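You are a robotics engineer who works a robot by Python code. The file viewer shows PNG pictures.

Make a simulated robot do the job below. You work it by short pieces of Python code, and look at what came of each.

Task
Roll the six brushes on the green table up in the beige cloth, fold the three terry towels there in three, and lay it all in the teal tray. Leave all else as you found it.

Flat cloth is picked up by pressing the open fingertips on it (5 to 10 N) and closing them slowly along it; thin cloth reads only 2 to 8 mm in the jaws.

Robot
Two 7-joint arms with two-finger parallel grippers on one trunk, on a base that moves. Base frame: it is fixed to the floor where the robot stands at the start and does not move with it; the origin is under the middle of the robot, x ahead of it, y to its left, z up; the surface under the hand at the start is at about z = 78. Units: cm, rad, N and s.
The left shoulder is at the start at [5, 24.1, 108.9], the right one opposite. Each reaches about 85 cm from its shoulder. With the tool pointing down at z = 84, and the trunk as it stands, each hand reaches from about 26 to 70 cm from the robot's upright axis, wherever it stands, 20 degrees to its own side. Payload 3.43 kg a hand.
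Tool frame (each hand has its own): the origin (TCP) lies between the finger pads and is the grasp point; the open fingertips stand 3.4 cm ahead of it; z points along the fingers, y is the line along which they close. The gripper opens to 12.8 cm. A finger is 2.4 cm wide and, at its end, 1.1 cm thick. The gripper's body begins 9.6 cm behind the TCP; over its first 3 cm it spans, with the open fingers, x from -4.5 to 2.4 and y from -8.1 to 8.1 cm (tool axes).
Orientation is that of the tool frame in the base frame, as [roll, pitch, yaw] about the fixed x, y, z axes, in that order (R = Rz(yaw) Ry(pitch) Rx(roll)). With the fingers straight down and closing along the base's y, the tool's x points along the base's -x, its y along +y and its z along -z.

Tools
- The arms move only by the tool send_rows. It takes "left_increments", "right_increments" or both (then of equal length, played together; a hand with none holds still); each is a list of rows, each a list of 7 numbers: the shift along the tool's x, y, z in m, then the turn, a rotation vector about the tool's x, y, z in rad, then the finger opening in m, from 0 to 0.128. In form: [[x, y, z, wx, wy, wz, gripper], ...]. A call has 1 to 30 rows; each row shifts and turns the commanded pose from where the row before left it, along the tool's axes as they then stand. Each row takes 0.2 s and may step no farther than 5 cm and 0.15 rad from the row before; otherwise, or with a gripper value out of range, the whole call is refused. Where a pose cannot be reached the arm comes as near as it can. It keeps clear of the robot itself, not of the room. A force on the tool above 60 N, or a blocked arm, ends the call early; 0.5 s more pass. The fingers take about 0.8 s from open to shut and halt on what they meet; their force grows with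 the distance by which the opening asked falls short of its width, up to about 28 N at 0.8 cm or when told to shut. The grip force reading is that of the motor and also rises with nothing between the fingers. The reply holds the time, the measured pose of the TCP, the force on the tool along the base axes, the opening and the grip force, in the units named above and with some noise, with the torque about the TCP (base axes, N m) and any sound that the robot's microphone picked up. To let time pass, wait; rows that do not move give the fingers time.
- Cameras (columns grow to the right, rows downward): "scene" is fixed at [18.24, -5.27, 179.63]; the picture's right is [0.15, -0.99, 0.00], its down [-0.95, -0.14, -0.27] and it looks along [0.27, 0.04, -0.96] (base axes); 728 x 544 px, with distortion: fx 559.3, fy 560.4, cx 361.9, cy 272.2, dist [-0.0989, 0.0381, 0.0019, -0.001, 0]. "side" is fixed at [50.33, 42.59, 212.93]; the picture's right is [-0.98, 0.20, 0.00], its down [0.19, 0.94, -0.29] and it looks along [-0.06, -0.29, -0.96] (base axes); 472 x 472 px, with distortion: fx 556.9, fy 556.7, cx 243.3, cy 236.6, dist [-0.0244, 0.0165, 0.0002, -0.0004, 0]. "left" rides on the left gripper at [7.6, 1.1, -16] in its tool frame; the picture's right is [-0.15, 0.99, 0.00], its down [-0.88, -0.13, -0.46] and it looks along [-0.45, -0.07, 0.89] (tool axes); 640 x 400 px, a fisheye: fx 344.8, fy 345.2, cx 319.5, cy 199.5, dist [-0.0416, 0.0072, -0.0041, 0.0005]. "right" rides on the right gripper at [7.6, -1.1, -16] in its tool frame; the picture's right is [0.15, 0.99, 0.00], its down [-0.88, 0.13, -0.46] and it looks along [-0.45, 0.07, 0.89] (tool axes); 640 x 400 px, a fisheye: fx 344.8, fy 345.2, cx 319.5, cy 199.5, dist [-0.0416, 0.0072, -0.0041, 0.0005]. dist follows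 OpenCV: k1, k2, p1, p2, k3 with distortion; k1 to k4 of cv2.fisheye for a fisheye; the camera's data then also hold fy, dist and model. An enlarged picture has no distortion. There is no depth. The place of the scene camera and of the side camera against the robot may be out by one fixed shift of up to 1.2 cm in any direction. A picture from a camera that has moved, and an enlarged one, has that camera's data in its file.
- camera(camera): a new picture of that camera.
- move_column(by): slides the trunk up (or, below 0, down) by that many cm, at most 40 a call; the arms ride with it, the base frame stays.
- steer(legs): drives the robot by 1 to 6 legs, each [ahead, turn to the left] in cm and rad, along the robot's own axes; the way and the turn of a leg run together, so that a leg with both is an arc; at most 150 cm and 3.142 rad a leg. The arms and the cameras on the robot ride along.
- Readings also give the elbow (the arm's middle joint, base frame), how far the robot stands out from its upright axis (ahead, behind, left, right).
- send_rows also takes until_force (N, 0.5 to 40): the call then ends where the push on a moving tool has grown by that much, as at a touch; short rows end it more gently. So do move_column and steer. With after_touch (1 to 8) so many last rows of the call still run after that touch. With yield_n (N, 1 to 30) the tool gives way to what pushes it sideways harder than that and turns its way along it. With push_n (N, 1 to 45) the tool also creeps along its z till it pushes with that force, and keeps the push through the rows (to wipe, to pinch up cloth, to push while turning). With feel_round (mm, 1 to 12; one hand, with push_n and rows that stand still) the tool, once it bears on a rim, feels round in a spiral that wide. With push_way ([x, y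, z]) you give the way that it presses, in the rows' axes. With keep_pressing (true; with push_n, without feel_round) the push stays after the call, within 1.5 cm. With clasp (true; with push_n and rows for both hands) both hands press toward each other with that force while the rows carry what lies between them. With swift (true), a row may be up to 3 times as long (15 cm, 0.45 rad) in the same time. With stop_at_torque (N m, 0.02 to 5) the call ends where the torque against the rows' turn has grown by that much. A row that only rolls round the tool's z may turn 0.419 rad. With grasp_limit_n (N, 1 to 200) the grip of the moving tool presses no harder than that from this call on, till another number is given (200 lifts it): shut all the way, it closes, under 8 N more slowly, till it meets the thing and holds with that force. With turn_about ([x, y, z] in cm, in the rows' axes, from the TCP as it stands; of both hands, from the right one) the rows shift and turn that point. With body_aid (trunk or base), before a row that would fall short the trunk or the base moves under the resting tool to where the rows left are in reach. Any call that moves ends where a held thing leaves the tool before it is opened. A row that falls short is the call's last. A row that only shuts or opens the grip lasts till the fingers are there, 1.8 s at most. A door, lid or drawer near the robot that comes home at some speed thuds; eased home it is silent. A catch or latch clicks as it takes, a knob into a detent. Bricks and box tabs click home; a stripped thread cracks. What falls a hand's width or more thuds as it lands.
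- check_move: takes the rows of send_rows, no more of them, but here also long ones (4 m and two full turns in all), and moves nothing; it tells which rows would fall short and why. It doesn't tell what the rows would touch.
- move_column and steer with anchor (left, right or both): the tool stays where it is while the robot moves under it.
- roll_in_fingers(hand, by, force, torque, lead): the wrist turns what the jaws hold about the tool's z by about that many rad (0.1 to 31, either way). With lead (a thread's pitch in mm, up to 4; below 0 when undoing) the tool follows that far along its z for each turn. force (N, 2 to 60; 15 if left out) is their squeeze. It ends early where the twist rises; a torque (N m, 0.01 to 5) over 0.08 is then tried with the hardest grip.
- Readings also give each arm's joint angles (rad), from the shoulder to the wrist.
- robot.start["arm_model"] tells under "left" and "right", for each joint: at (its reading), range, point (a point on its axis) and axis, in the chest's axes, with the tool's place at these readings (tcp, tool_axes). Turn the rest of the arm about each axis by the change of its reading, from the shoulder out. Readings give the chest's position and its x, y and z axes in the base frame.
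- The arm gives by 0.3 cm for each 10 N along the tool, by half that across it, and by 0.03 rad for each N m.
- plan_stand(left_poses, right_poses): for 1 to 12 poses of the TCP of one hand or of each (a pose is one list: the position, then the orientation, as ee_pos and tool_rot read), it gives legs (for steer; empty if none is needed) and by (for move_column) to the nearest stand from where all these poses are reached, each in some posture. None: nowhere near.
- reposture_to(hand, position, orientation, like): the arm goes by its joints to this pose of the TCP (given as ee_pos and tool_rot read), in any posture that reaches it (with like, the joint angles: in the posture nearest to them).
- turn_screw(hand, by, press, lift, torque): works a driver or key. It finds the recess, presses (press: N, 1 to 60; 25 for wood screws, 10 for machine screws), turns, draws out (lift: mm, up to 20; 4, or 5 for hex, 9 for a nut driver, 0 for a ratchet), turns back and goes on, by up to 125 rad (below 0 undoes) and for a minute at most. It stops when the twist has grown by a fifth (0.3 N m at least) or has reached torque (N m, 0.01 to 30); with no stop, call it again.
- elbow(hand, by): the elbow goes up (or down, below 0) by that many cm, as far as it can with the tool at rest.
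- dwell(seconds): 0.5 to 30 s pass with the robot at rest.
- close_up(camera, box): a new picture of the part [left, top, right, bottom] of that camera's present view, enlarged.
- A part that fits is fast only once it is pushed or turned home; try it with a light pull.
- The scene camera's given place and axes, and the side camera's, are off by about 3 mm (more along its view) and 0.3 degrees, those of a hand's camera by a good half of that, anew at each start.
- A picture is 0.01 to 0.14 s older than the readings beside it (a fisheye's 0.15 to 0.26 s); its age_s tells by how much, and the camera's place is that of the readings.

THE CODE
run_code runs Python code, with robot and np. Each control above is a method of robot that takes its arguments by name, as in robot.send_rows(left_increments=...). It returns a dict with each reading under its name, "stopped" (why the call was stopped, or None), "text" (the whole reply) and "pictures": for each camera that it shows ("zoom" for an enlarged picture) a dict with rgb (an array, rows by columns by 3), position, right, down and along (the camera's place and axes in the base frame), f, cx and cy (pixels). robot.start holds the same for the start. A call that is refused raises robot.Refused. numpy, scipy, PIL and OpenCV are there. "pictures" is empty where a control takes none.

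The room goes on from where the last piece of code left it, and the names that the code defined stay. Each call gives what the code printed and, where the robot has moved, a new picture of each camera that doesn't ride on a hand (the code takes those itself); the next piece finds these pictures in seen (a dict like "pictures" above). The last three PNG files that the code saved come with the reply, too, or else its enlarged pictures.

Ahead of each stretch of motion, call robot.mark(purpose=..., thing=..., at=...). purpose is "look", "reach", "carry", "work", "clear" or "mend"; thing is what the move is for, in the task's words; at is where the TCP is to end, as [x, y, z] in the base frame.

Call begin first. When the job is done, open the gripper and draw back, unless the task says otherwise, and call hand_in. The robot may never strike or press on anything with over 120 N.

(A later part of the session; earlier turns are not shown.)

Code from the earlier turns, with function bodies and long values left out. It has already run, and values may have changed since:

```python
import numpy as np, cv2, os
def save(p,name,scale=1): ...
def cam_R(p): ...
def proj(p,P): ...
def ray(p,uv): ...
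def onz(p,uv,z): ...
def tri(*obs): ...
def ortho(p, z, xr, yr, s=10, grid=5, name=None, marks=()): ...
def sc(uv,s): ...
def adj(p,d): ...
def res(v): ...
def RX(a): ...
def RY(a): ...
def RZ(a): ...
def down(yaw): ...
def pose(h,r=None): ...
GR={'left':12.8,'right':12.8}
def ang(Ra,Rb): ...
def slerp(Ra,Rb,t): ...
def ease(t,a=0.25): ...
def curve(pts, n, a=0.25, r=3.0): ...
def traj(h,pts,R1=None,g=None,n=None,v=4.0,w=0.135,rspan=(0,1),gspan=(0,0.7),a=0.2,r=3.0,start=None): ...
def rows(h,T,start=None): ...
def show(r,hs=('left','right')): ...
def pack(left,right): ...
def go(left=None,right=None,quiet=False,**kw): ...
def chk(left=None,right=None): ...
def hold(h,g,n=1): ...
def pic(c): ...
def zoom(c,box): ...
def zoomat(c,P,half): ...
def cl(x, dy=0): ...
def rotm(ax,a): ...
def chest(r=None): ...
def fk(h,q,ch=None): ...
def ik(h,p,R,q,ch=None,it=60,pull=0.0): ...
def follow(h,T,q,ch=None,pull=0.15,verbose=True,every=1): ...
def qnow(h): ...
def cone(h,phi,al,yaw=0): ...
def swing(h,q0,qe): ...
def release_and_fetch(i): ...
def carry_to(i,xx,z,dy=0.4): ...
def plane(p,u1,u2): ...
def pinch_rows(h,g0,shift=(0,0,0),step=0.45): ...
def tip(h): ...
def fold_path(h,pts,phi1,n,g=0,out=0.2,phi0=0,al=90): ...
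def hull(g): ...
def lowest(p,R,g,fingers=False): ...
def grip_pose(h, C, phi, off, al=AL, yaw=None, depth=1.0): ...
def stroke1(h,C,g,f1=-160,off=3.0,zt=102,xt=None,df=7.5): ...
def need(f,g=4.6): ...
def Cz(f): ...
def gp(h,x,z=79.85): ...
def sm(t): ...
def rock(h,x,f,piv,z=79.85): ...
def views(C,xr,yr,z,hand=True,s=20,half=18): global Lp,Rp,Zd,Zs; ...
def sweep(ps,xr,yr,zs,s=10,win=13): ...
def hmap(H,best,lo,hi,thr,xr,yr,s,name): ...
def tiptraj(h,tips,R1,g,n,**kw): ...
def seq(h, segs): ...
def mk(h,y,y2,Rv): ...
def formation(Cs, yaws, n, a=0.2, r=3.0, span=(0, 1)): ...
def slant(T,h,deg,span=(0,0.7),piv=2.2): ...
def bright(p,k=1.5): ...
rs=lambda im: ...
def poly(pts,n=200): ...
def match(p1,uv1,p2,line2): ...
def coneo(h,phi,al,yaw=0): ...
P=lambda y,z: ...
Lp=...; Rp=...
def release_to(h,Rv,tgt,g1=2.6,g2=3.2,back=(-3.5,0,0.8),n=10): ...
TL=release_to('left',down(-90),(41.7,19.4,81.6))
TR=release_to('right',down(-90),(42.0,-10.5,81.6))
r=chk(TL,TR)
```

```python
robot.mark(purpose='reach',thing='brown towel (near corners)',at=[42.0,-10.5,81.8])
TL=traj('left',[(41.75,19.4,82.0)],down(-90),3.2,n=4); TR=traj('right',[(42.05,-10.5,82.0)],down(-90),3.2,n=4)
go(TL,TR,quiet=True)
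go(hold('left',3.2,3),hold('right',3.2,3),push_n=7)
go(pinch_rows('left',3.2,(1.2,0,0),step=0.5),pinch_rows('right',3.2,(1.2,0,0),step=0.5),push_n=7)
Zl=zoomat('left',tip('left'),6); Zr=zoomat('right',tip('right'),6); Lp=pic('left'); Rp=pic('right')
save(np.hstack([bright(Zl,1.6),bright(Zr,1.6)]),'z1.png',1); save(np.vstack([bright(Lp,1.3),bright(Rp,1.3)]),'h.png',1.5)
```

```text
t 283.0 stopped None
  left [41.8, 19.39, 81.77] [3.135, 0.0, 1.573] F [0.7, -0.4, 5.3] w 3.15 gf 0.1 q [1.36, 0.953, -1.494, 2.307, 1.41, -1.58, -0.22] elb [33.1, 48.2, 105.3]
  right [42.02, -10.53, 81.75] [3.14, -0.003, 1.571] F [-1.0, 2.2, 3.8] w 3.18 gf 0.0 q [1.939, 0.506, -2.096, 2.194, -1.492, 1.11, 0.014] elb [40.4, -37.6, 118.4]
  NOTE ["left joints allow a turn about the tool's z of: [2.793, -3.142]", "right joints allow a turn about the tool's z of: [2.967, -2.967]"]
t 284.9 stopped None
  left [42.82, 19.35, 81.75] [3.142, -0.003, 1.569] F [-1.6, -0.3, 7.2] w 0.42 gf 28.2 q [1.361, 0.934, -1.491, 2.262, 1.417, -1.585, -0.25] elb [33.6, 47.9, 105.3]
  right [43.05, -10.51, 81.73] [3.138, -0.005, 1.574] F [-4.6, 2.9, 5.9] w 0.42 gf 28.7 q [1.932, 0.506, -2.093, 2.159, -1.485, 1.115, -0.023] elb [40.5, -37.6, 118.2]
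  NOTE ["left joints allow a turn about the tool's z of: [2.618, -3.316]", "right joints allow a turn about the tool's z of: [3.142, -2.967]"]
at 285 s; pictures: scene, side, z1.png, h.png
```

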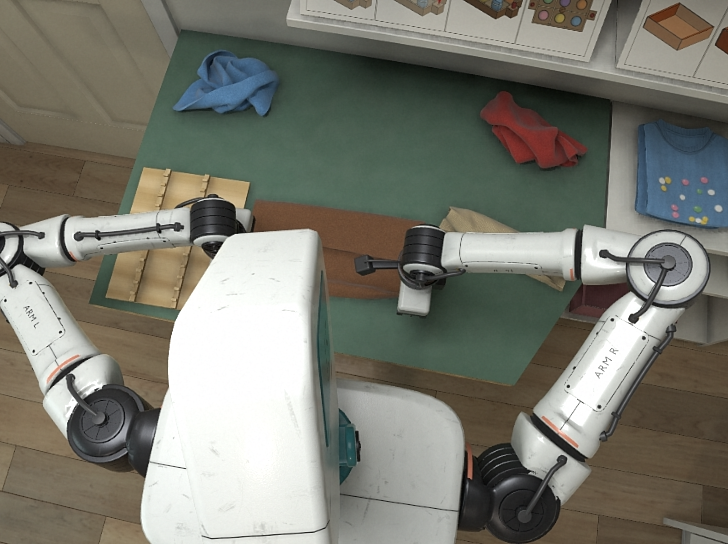

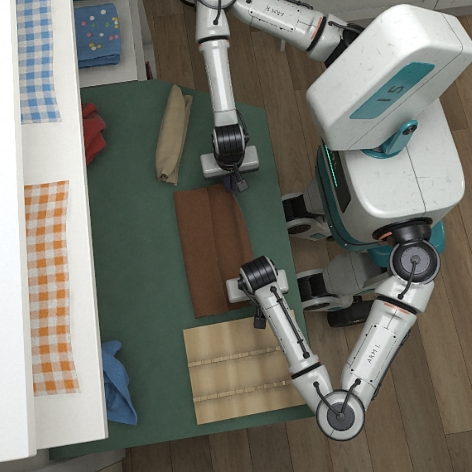

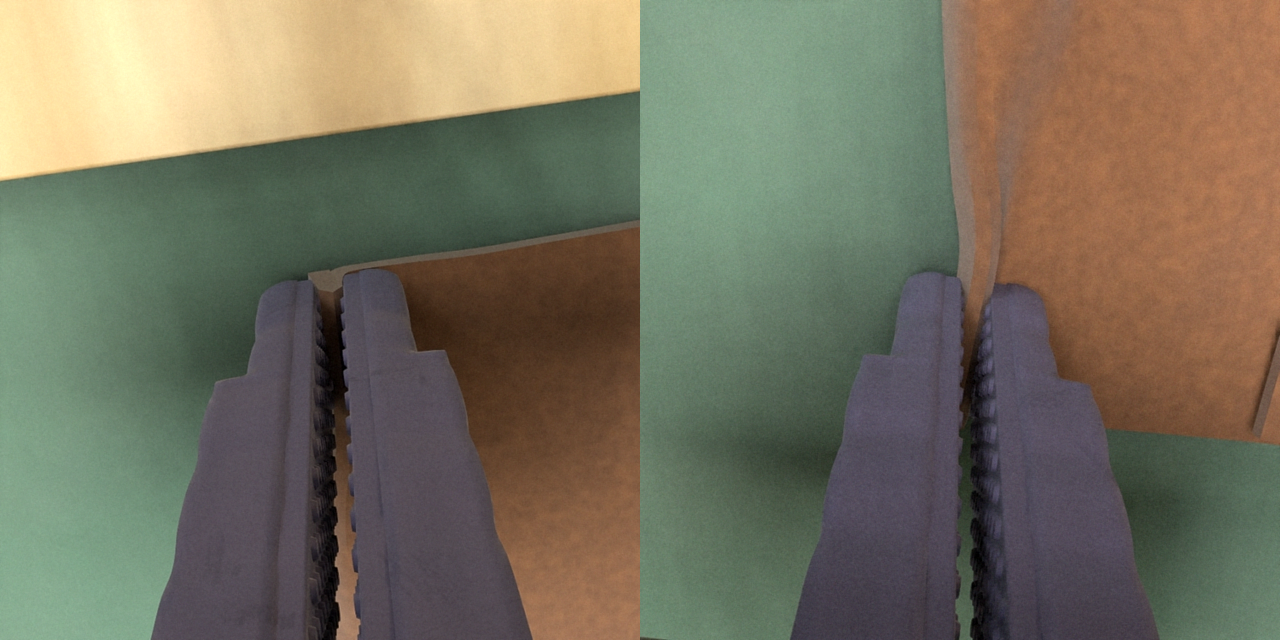

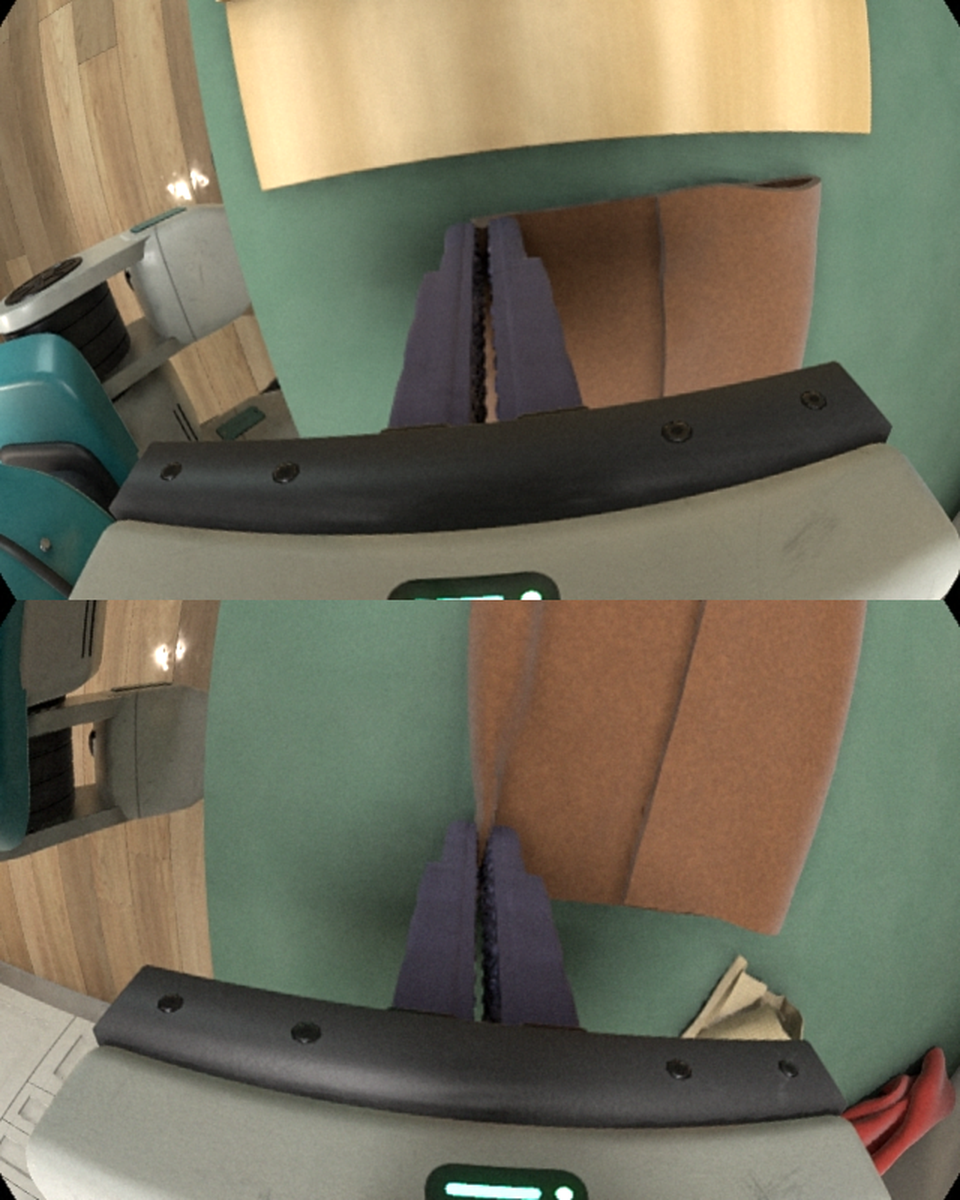

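```python
P=lambda y:[(43.8,y,81.6),(46.6,y,84.1),(50.2,y,84.8),(53.6,y,83.2),(55.3,y,80.1)]
TL=seq('left',[dict(tips=P(19.4),R=coneo('left',22,90),g=0,n=13,r=2,rspan=(0.3,1))])
TR=seq('right',[dict(tips=P(-10.5),R=cone('right',22,90),g=0,n=13,r=2,rspan=(0.3,1))])
follow('left',TL,qnow('left'),every=4); follow('right',TR,qnow('right'),every=4)
r=chk(TL,TR)
if r['text'].startswith('every'):
    robot.mark(purpose='work',thing='brown towel (second third)',at=list(np.round(TR[-1][0],1)))
    go(TL,TR)
    views((52,4,79),(42,66),(-18,26),79.2,s=15,half=26,hand=True)
    save(np.vstack([bright(Lp,1.3),bright(Rp,1.3)]),'h.png',1.5)
```

```text
0 [42.9 19.4 82.1] [ 1.44  0.94 -1.56  2.26  1.45 -1.55 -0.25] err 0.00 0.000 margin 0.25 elb [ 34.  48. 107.] wr [ 43.  19. 106.]
4 [46.2 19.4 86.9] [ 1.67  0.89 -1.65  2.12  1.66 -1.55 -0.35] err 0.00 0.000 margin 0.40 elb [ 35.  47. 111.] wr [ 47.  19. 111.]
8 [53.3 19.4 87. ] [ 1.69  0.67 -1.72  1.6   1.85 -1.64 -0.65] err 0.00 0.000 margin 0.36 elb [ 39.  42. 112.] wr [ 59.  19. 110.]
12 [56.6 19.4 83.3] [ 1.58  0.51 -1.73  1.24  1.88 -1.72 -0.85] err 0.00 0.000 margin 0.29 elb [ 42.  38. 109.] wr [ 65.  19. 105.]
0 [ 43.1 -10.5  82. ] [ 1.79  0.57 -1.93  2.16 -1.55  1.26 -0.02] err 0.00 0.000 margin 0.35 elb [ 41. -39. 115.] wr [ 43. -11. 106.]
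4 [ 46.2 -10.5  86.9] [ 1.77  0.59 -1.75  2.03 -1.43  1.44 -0.16] err 0.00 0.000 margin 0.49 elb [ 40. -40. 114.] wr [ 47. -11. 111.]
8 [ 53.3 -10.5  87. ] [ 1.73  0.44 -1.79  1.51 -1.2   1.56 -0.54] err 0.00 0.000 margin 0.45 elb [ 42. -35. 114.] wr [ 59. -11. 110.]
12 [ 56.6 -10.5  83.3] [ 1.63  0.29 -1.82  1.14 -1.14  1.64 -0.75] err 0.00 0.000 margin 0.37 elb [ 44. -31. 111.] wr [ 65. -10. 105.]
every row is in reach
t 287.9 stopped None
  left [56.73, 19.52, 83.1] [-2.759, 0.005, 1.574] F [1.2, -0.1, 0.6] w 0.38 gf 27.7 q [1.417, 0.52, -1.447, 1.241, 1.691, -1.854, -0.819] elb [41.6, 37.8, 105.3]
  right [56.77, -10.57, 83.1] [-2.761, -0.002, 1.567] F [-2.0, 0.8, 0.8] w 0.38 gf 28.5 q [1.695, 0.267, -1.953, 1.141, -1.033, 1.574, -0.789] elb [44.2, -30.5, 112.3]
  NOTE ["left joints allow a turn about the tool's z of: [2.094, -3.84]", "right joints allow a turn about the tool's z of: [4.014, -2.269]"]
at 288 s; pictures: scene, side, o1.png, h.png
```

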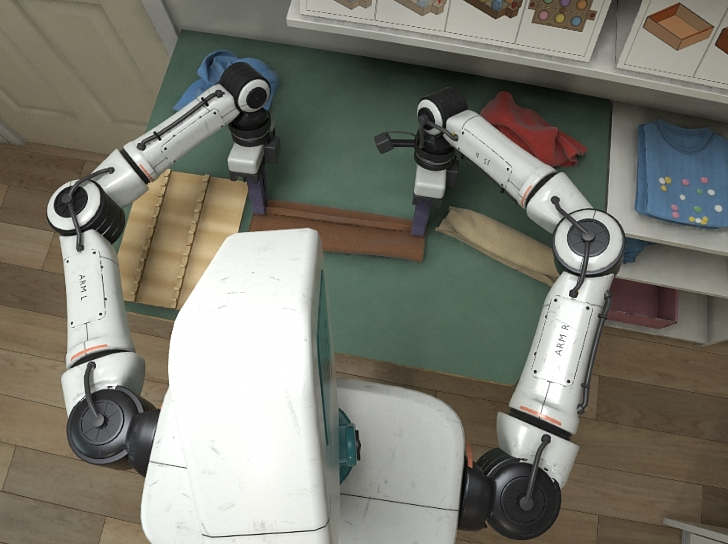

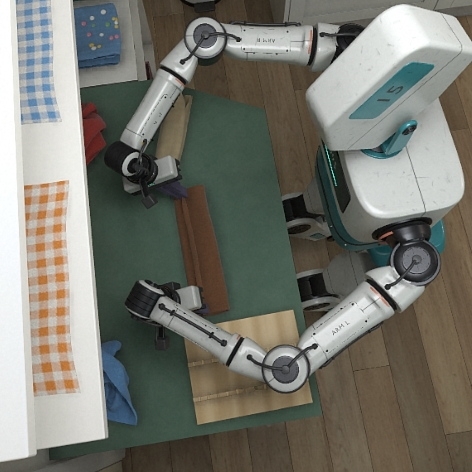

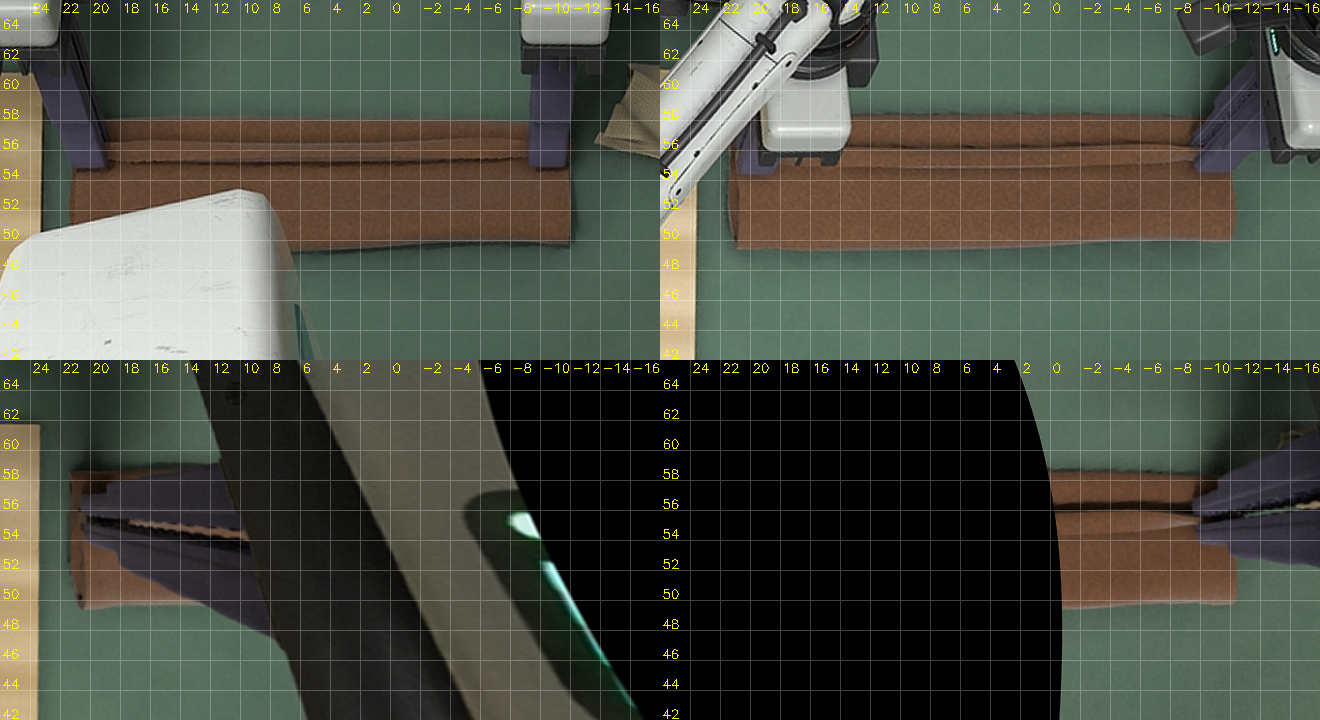

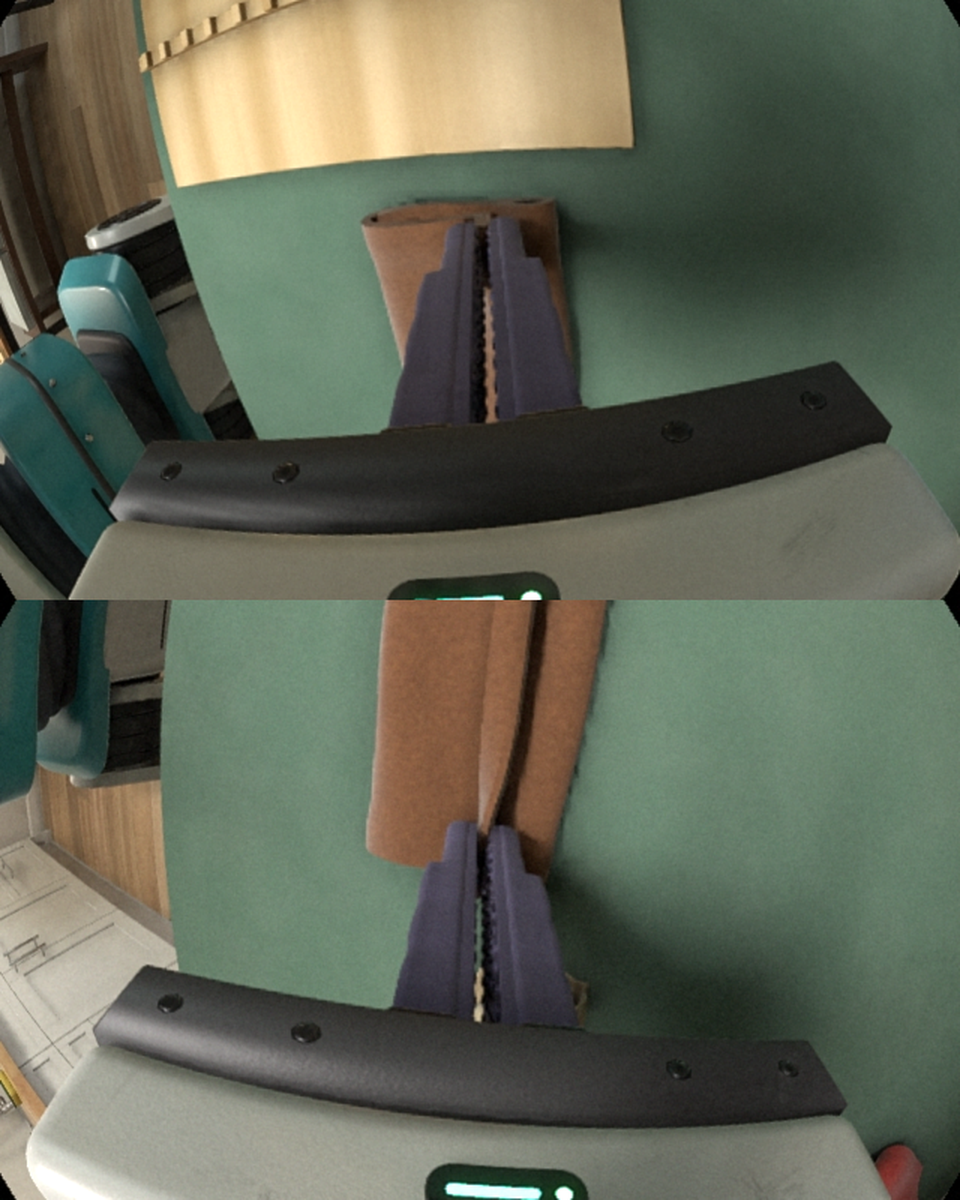

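```python
robot.mark(purpose='clear',thing='brown towel',at=[57.2,-10.5,85])
def rel2(h,y,Rv):
    t=tip(h)
    return seq(h,[dict(tips=[(t[0]+1.7,y,80.3)],R=slerp(pose(h)[1],Rv,0.6),g=4.0,n=4,gspan=(0,1),a=0.05),
                  dict(tips=[(t[0]+2.6,y,80.9),(t[0]+2.8,y,82.5)],R=Rv,g=4.0,n=4,r=1)])
TL=rel2('left',19.4,down(-90)); TR=rel2('right',-10.5,down(-90))
go(TL,TR)
views((54,4,79),(42,66),(-18,26),79.2,s=15,half=26,hand=True)
save(np.vstack([bright(Lp,1.3),bright(Rp,1.3)]),'h.png',1.5)
```

```text
t 290.0 stopped None
  left [58.27, 19.39, 85.93] [-3.142, -0.002, 1.574] F [0.1, 1.3, 0.2] w 4.03 gf 0.0 q [1.48, 0.691, -1.438, 1.639, 1.504, -1.653, -0.627] elb [39.0, 42.3, 107.3]
  right [58.37, -10.56, 85.87] [3.14, 0.0, 1.569] F [0.2, 2.2, -0.1] w 4.03 gf 0.1 q [1.885, 0.4, -2.009, 1.548, -1.262, 1.279, -0.529] elb [42.0, -34.5, 117.5]
  NOTE ["left joints allow a turn about the tool's z of: [2.269, -3.665]", "right joints allow a turn about the tool's z of: [3.84, -2.443]"]
at 290 s; pictures: scene, side, o1.png, h.png
```

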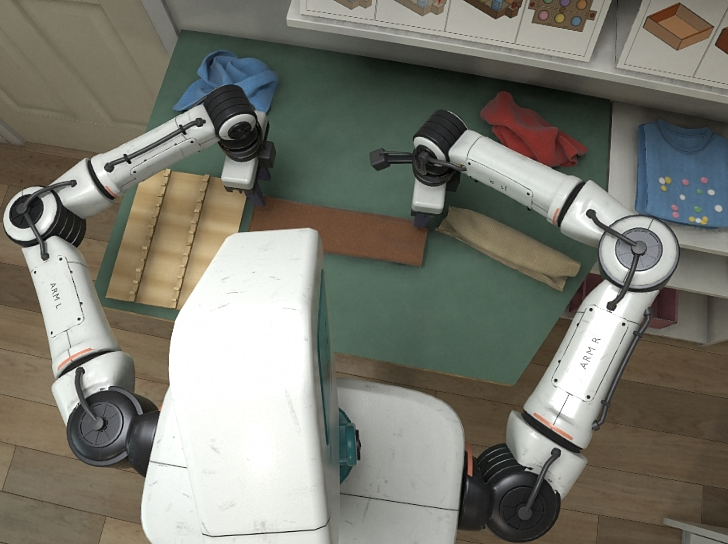

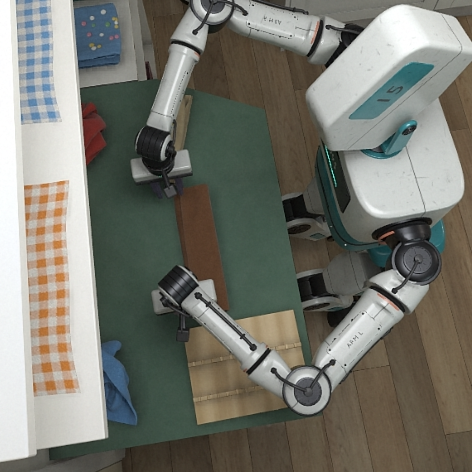

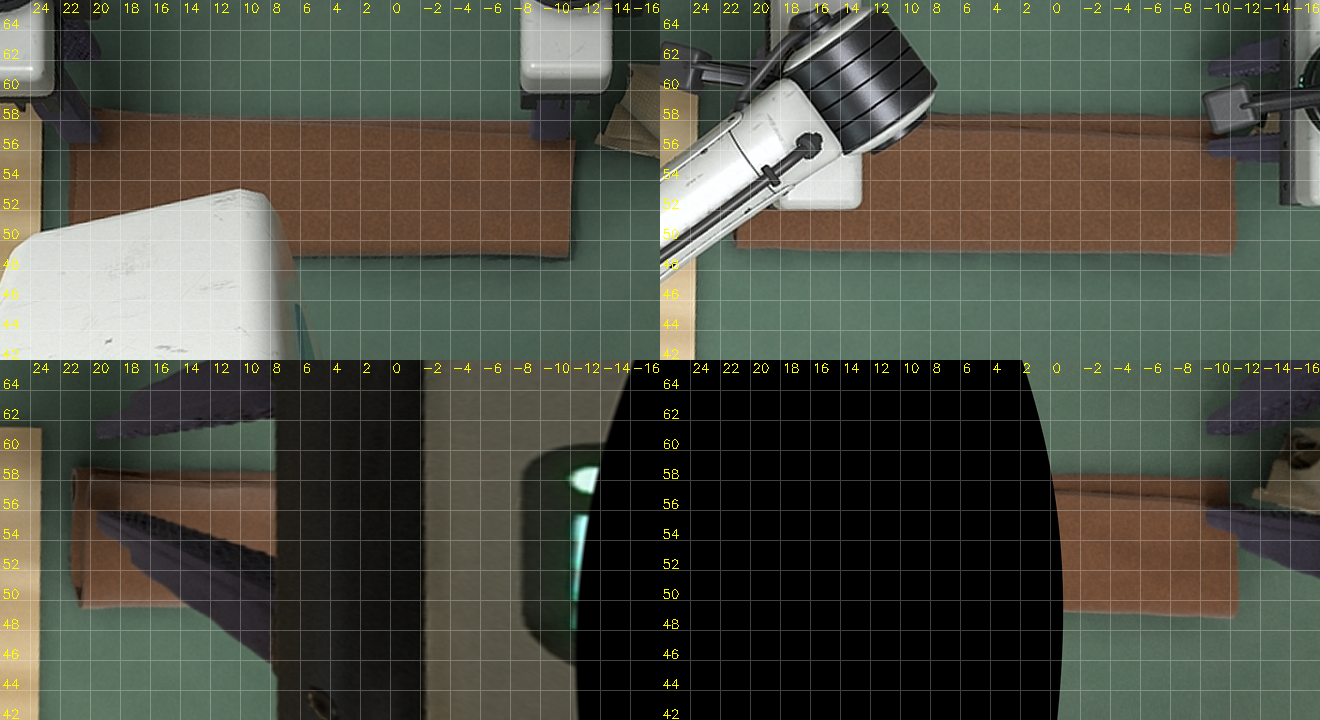

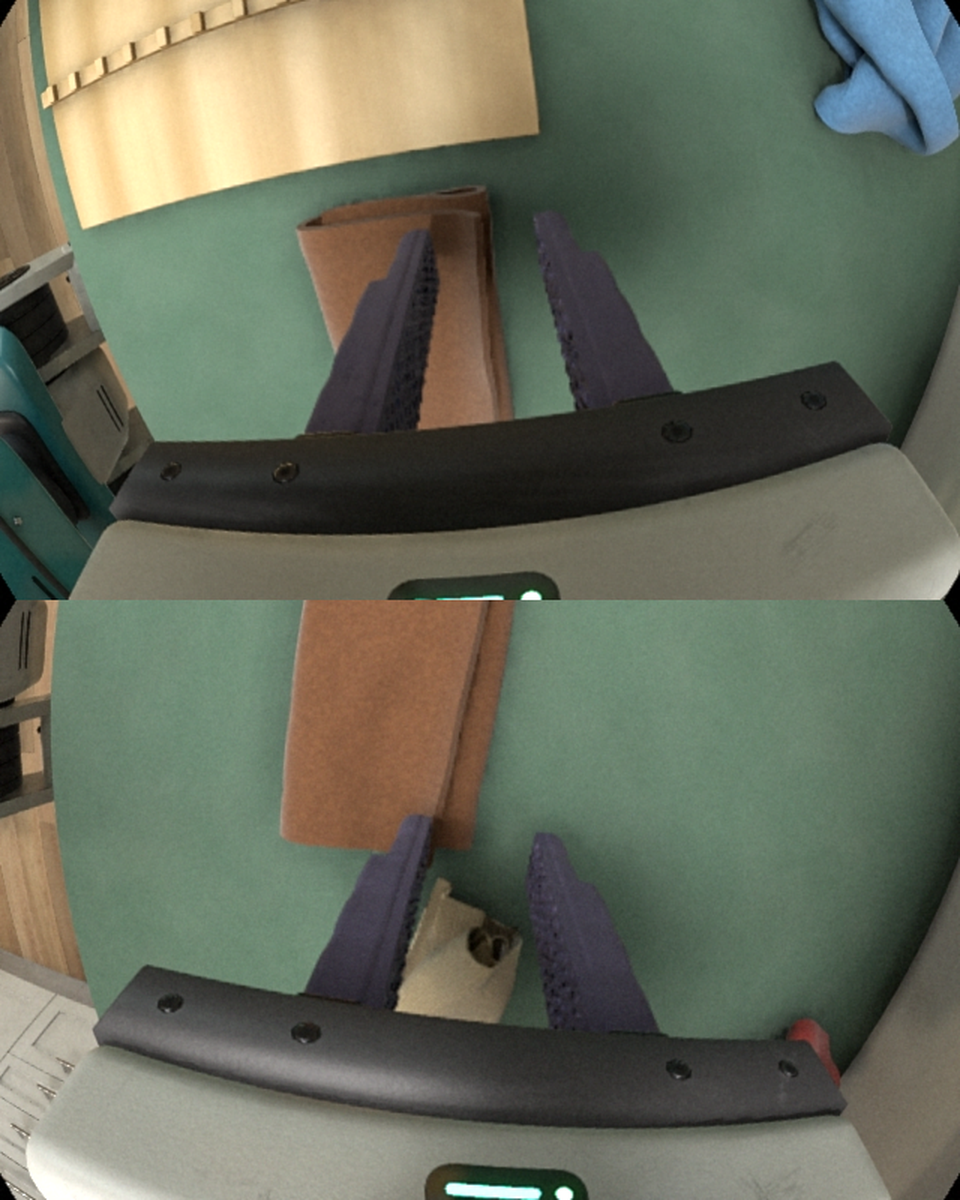

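```python
def contact_traj(h,loc,pts,R1,n,start=None,**kw):
    # trajectory for a point given in the tool frame (cm)
    p,R=pose(h) if start is None else start[:2]; loc=np.array(loc,float)
    T=traj(h,pts,R1,GR[h],n=n,start=(p+R@loc,R,GR[h]),**kw)
    return [(q-Rq@loc,Rq,g) for q,Rq,g in T]
Rv=down(-90); print(Rv.round(1))
loc=np.array([0,-3.0 if Rv[0,1]>0 else 3.0,3.4])
robot.mark(purpose='carry',thing='folded brown towel (slide it aside)',at=[77.5,-12.5,84])
TL=traj('left',[(58.4,19.2,83.0)],Rv,4.0,n=3); TR=traj('right',[(58.4,-10.0,83.0)],Rv,4.0,n=3)
go(TL,TR,quiet=True)
go(hold('left',4,3),hold('right',4,3),push_n=4)
c=lambda h: pose(h)[0]+pose(h)[1]@loc
print(c('left'),c('right'))
TL=contact_traj('left',loc,[c('left')+(5,0,0)],coneo('left',-7,90),5); TR=contact_traj('right',loc,[c('right')+(5,0,0)],cone('right',-7,90),5)
go(TL,TR,push_n=4)
views((58,4,79),(46,70),(-18,26),79.2,s=15,half=26,hand=True)
```

```text
[[-0.  1.  0.]
 [ 1.  0.  0.]
 [ 0.  0. -1.]]
t 291.9 stopped None
  left [58.42, 19.2, 82.81] [-3.14, -0.002, 1.573] F [-0.2, 0.3, 2.2] w 4.03 gf 0.0 q [1.426, 0.681, -1.457, 1.623, 1.459, -1.6, -0.634] elb [39.1, 42.1, 105.8]
  right [58.32, -9.95, 82.78] [-3.14, 0.002, 1.569] F [0.1, 1.3, 1.9] w 4.03 gf 0.0 q [1.829, 0.374, -2.03, 1.534, -1.302, 1.23, -0.511] elb [42.7, -33.8, 115.9]
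  NOTE ["left joints allow a turn about the tool's z of: [2.269, -3.665]", "right joints allow a turn about the tool's z of: [3.665, -2.443]"]
[55.41458112 19.20016748 79.41478906] [55.31458144 -9.95139172 79.38478906]
t 293.4 stopped None
  left [62.95, 19.15, 83.02] [3.021, 0.0, 1.566] F [-1.7, 0.6, 1.7] w 4.03 gf 0.3 q [1.426, 0.646, -1.45, 1.543, 1.363, -1.524, -0.688] elb [39.7, 41.2, 105.8]
  right [62.9, -9.99, 82.93] [3.025, 0.004, 1.569] F [-2.3, 0.8, 3.3] w 4.03 gf 0.3 q [1.817, 0.342, -2.033, 1.443, -1.384, 1.178, -0.534] elb [43.09, -32.8, 115.6]
  NOTE ["left joints allow a turn about the tool's z of: [2.269, -3.84]", "right joints allow a turn about the tool's z of: [3.665, -2.443]"]
at 293 s; pictures: scene, side, o1.png
```

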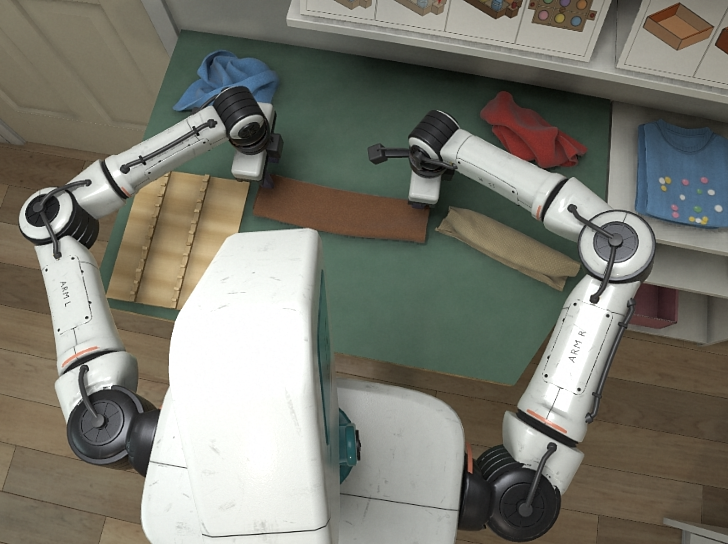

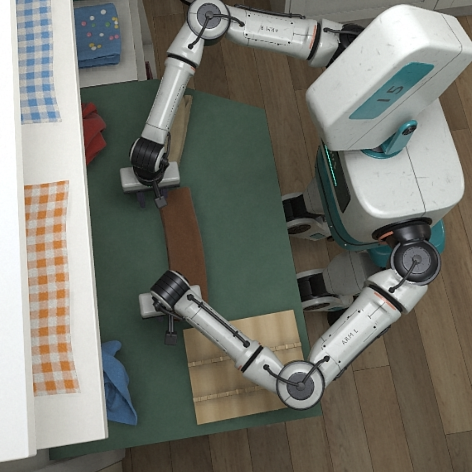

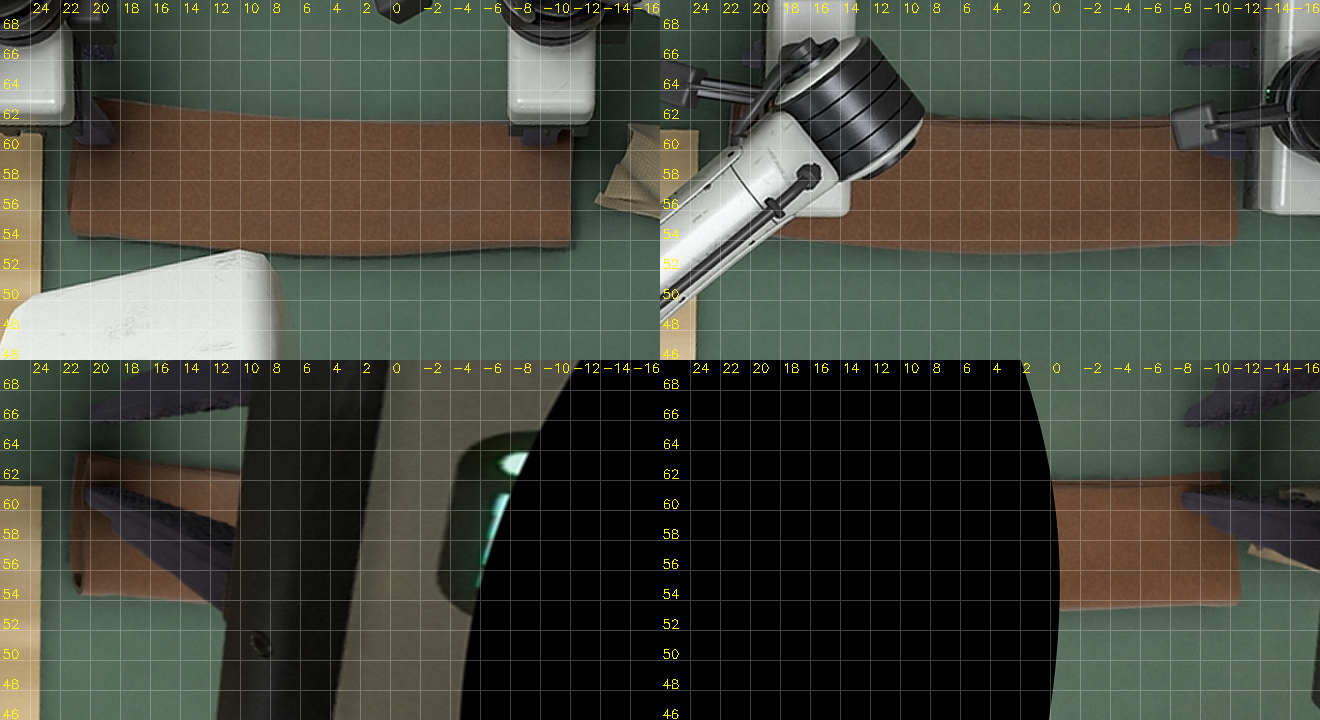

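```python
TL=contact_traj('left',loc,[c('left')+(8,0.2,0),c('left')+(15.7,-1.3,0.1)],coneo('left',-35,90),12); TR=contact_traj('right',loc,[c('right')+(8.3,-0.1,0),c('right')+(16.3,-1.8,0.1)],cone('right',-35,90),12)
follow('left',TL,qnow('left'),every=4); follow('right',TR,qnow('right'),every=4)
r=chk(TL,TR)
if r['text'].startswith('every'):
    go(TL,TR,push_n=4)
    views((72,4,79),(60,84),(-18,26),79.2,s=15,half=26,hand=True)
    Zb=zoomat('left',(81,32,80),14); Zr=zoomat('right',(81,-31,80),14); Lp=pic('left'); save(Lp,'h.png',1.5)
```

```text
0 [63.3 19.2 83. ] [ 1.46  0.65 -1.5   1.54  1.38 -1.49 -0.68] err 0.00 0.000 margin 0.52 elb [ 40.  41. 107.] wr [ 60.  19. 106.]
4 [68.4 19.3 83.4] [ 1.47  0.63 -1.52  1.49  1.25 -1.35 -0.68] err 0.00 0.000 margin 0.66 elb [ 40.  41. 107.] wr [ 61.  19. 106.]
8 [74.1 18.4 83.8] [ 1.39  0.57 -1.45  1.41  1.02 -1.23 -0.67] err 0.00 0.000 margin 0.78 elb [ 41.  39. 105.] wr [ 62.  18. 104.]
11 [76.6 17.9 83.9] [ 1.34  0.53 -1.39  1.36  0.9  -1.18 -0.67] err 0.00 0.000 margin 0.83 elb [ 41.  38. 103.] wr [ 63.  18. 103.]
0 [ 63.2 -10.   83. ] [ 1.72  0.38 -1.88  1.44 -1.51  1.28 -0.52] err 0.00 0.000 margin 0.68 elb [ 43. -34. 113.] wr [ 60. -10. 106.]
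4 [ 68.6 -10.1  83.4] [ 1.6   0.38 -1.73  1.38 -1.79  1.27 -0.52] err 0.00 0.000 margin 0.74 elb [ 43. -34. 110.] wr [ 61. -10. 106.]
8 [ 74.5 -11.2  83.7] [ 1.56  0.38 -1.72  1.31 -1.99  1.13 -0.51] err 0.00 0.000 margin 0.78 elb [ 43. -34. 109.] wr [ 63. -11. 104.]
11 [ 77.1 -11.8  83.8] [ 1.54  0.37 -1.73  1.27 -2.08  1.05 -0.49] err 0.00 0.000 margin 0.78 elb [ 43. -34. 108.] wr [ 64. -12. 103.]
every row is in reach
t 296.4 stopped None
  left [76.12, 17.86, 84.75] [2.527, -0.002, 1.571] F [-0.6, 2.6, 1.1] w 4.03 gf 0.0 q [1.388, 0.555, -1.454, 1.4, 0.93, -1.168, -0.632] elb [40.9, 38.8, 104.5]
  right [76.44, -11.76, 85.31] [2.527, -0.005, 1.571] F [-0.6, 3.1, 1.1] w 4.03 gf 0.1 q [1.801, 0.319, -2.112, 1.321, -1.838, 0.862, -0.363] elb [43.4, -32.2, 115.1]
  NOTE ["left joints allow a turn about the tool's z of: [2.443, -4.538]", "right joints allow a turn about the tool's z of: [3.491, -2.618]"]
at 296 s; pictures: scene, side, o1.png, h.png
```

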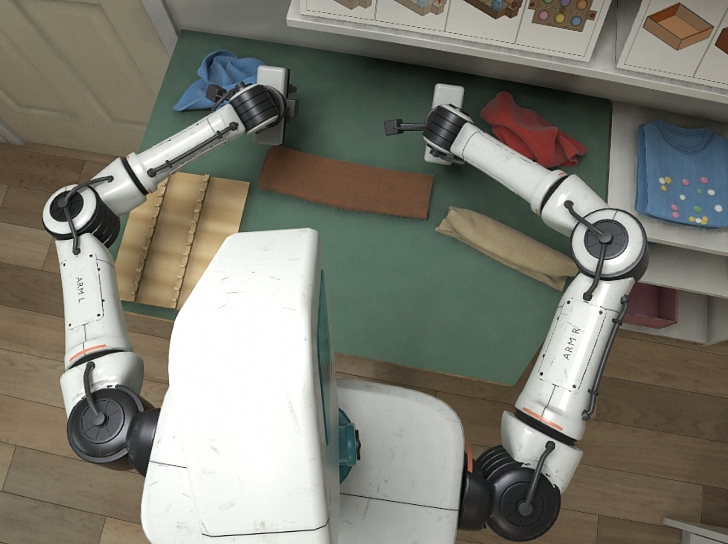

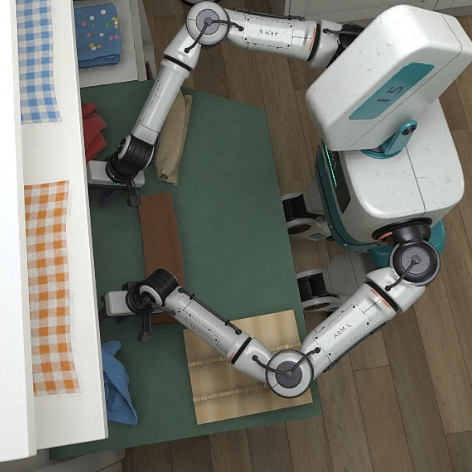

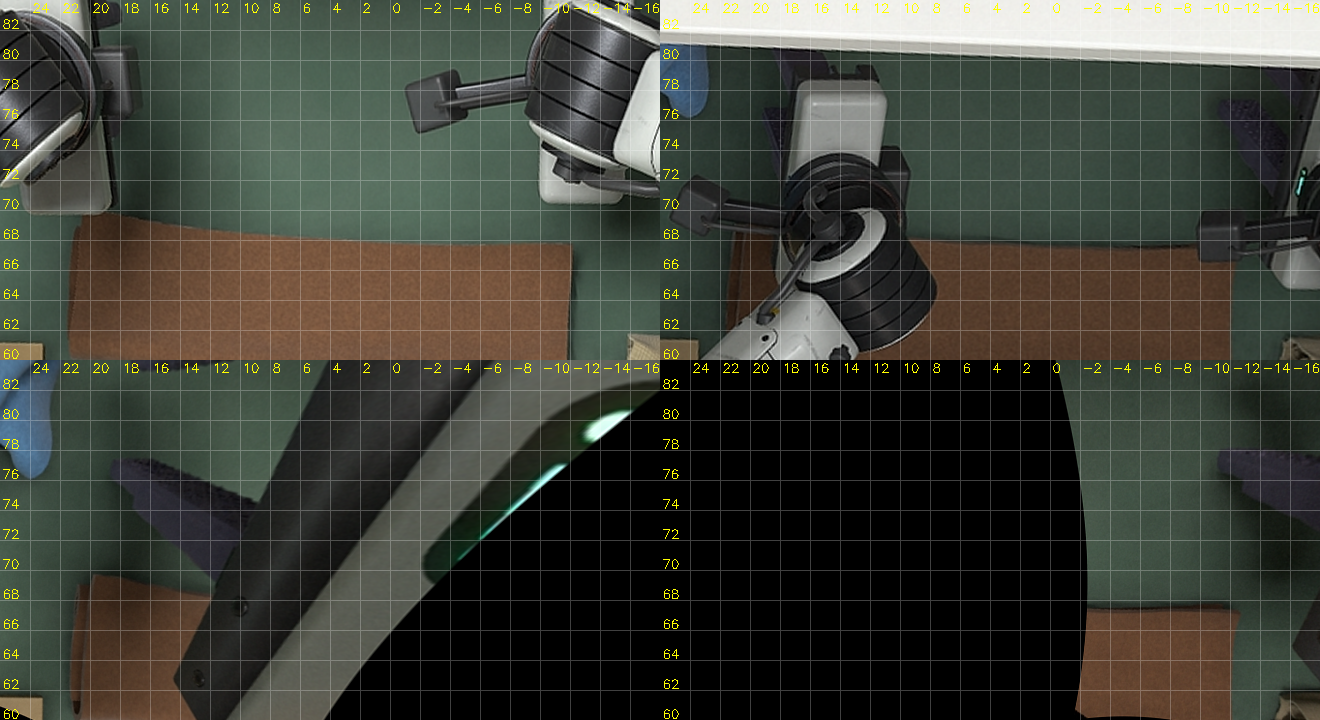

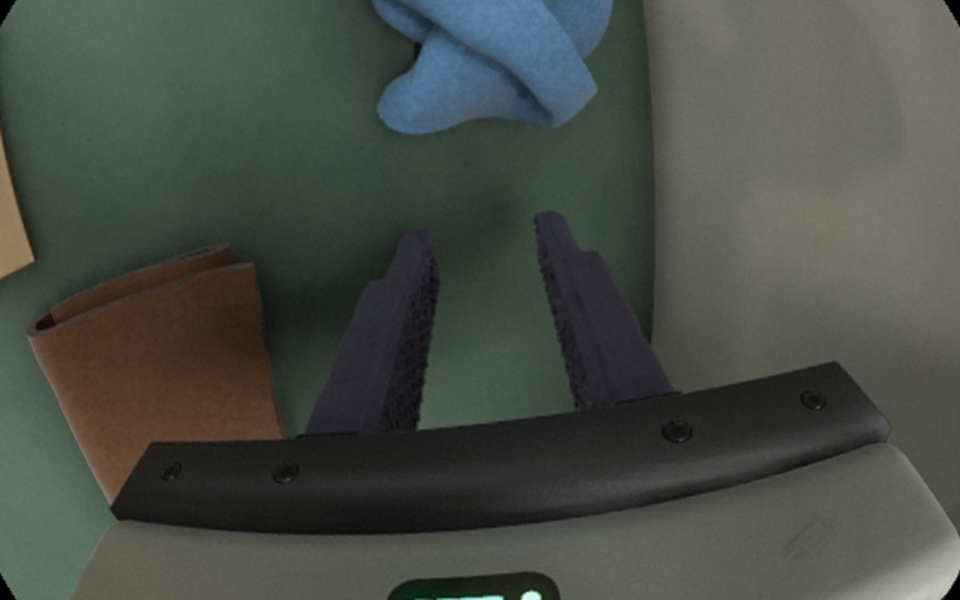

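```python
robot.mark(purpose='mend',thing='folded brown towel (slide it further back)',at=[76,-7.5,83.5])
TL=contact_traj('left',loc,[(68,16,82.0),(65.7,15.3,81.2),(65.7,15.3,79.5)],None,8,r=1.5); TR=contact_traj('right',loc,[(68,-7,82.0),(65.0,-6.0,81.2),(65.0,-6.0,79.5)],None,8,r=1.5)
r=chk(TL,TR)
if r['text'].startswith('every'):
    go(TL,TR)
    go(hold('left',4,4),hold('right',4,4),push_n=5)
    print(c('left'),c('right'))
    views((66,4,79),(54,78),(-18,26),79.2,s=15,half=26,hand=True)
```

```text
every row is in reach
t 298.4 stopped None
  left [66.19, 15.32, 84.0] [2.525, 0.0, 1.571] F [-1.2, 0.9, 1.5] w 3.99 gf 0.0 q [1.347, 0.677, -1.485, 1.843, 0.812, -1.332, -0.339] elb [38.8, 42.0, 103.8]
  right [65.39, -6.03, 83.97] [2.529, -0.005, 1.571] F [-0.8, 2.6, 1.8] w 4.03 gf 0.1 q [1.869, 0.29, -2.129, 1.742, -2.047, 1.019, 0.11] elb [43.1, -31.3, 117.2]
  NOTE ["left joints allow a turn about the tool's z of: [3.142, -4.538]", "right joints allow a turn about the tool's z of: [3.665, -3.316]"]
t 299.4 stopped None
  left [66.36, 15.35, 83.83] [2.527, 0.0, 1.571] F [-2.6, 0.7, 2.2] w 4.03 gf 0.2 q [1.344, 0.675, -1.485, 1.834, 0.812, -1.326, -0.342] elb [38.8, 41.9, 103.8]
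  right [65.57, -6.04, 83.81] [2.529, -0.005, 1.571] F [-0.4, 3.3, 2.7] w 4.03 gf 0.2 q [1.866, 0.288, -2.131, 1.733, -2.047, 1.016, 0.105] elb [43.2, -31.3, 117.0]
  NOTE ["left joints allow a turn about the tool's z of: [3.142, -4.538]", "right joints allow a turn about the tool's z of: [3.665, -3.316]"]
[65.86950241 15.3499001  79.32229414] [65.07048339 -6.01756825 79.30334049]
at 299 s; pictures: scene, side, o1.png
```

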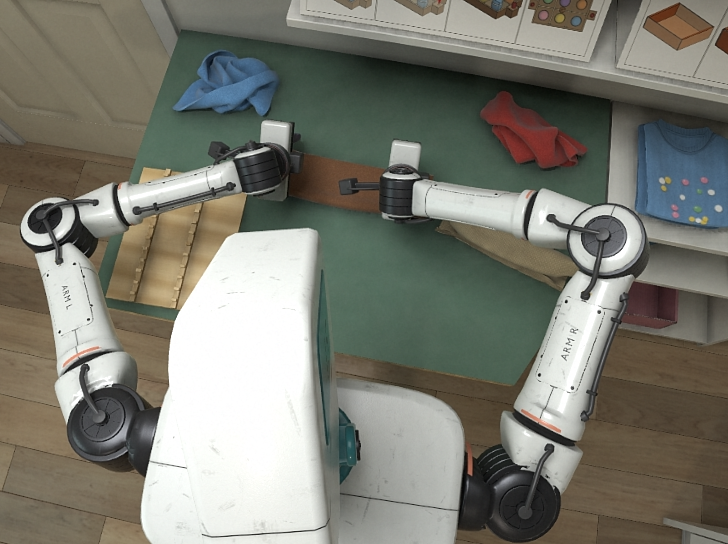

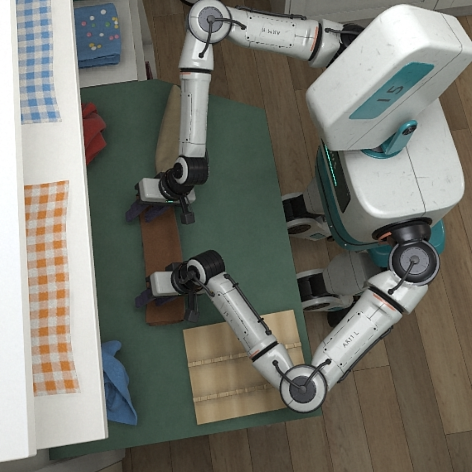

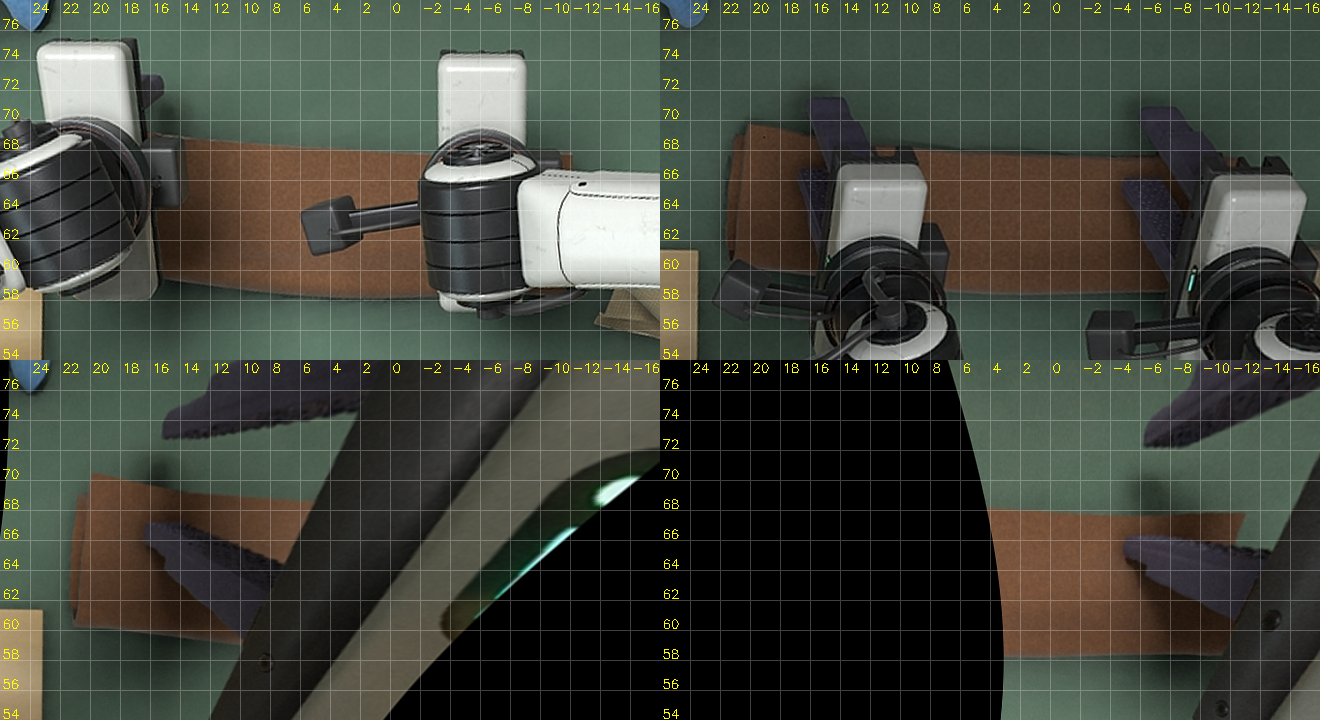

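```python
cl,cr=c('left'),c('right')
TL=contact_traj('left',loc,[cl+(0,0,-0.2)],None,2); TR=contact_traj('right',loc,[cr+(0,0,-0.2)],None,2)
TL+=contact_traj('left',loc,[cl+(11.2,-1.5,-0.22)],None,9,start=TL[-1]); TR+=contact_traj('right',loc,[cr+(11.8,-1.5,-0.22)],None,9,start=TR[-1])
r=chk(TL,TR)
if r['text'].startswith('every'):
    go(TL,TR)
    views((72,4,79),(62,86),(-18,26),79.2,s=15,half=26,hand=True)
```

```text
every row is in reach
t 302.1 stopped None
  left [77.5, 13.8, 83.7] [2.529, 0.0, 1.571] F [-1.2, 0.5, 1.3] w 4.03 gf 0.1 q [1.37, 0.419, -1.445, 1.272, 0.897, -1.168, -0.621] elb [42.6, 34.9, 103.7]
  right [77.3, -7.48, 83.6] [2.529, -0.005, 1.571] F [-2.2, 4.0, 2.4] w 4.03 gf 0.1 q [1.726, 0.192, -2.075, 1.183, -1.841, 0.88, -0.361] elb [44.5, -28.3, 113.1]
  NOTE ["left joints allow a turn about the tool's z of: [2.618, -4.363]", "right joints allow a turn about the tool's z of: [3.491, -2.618]"]
at 302 s; pictures: scene, side, o1.png
```

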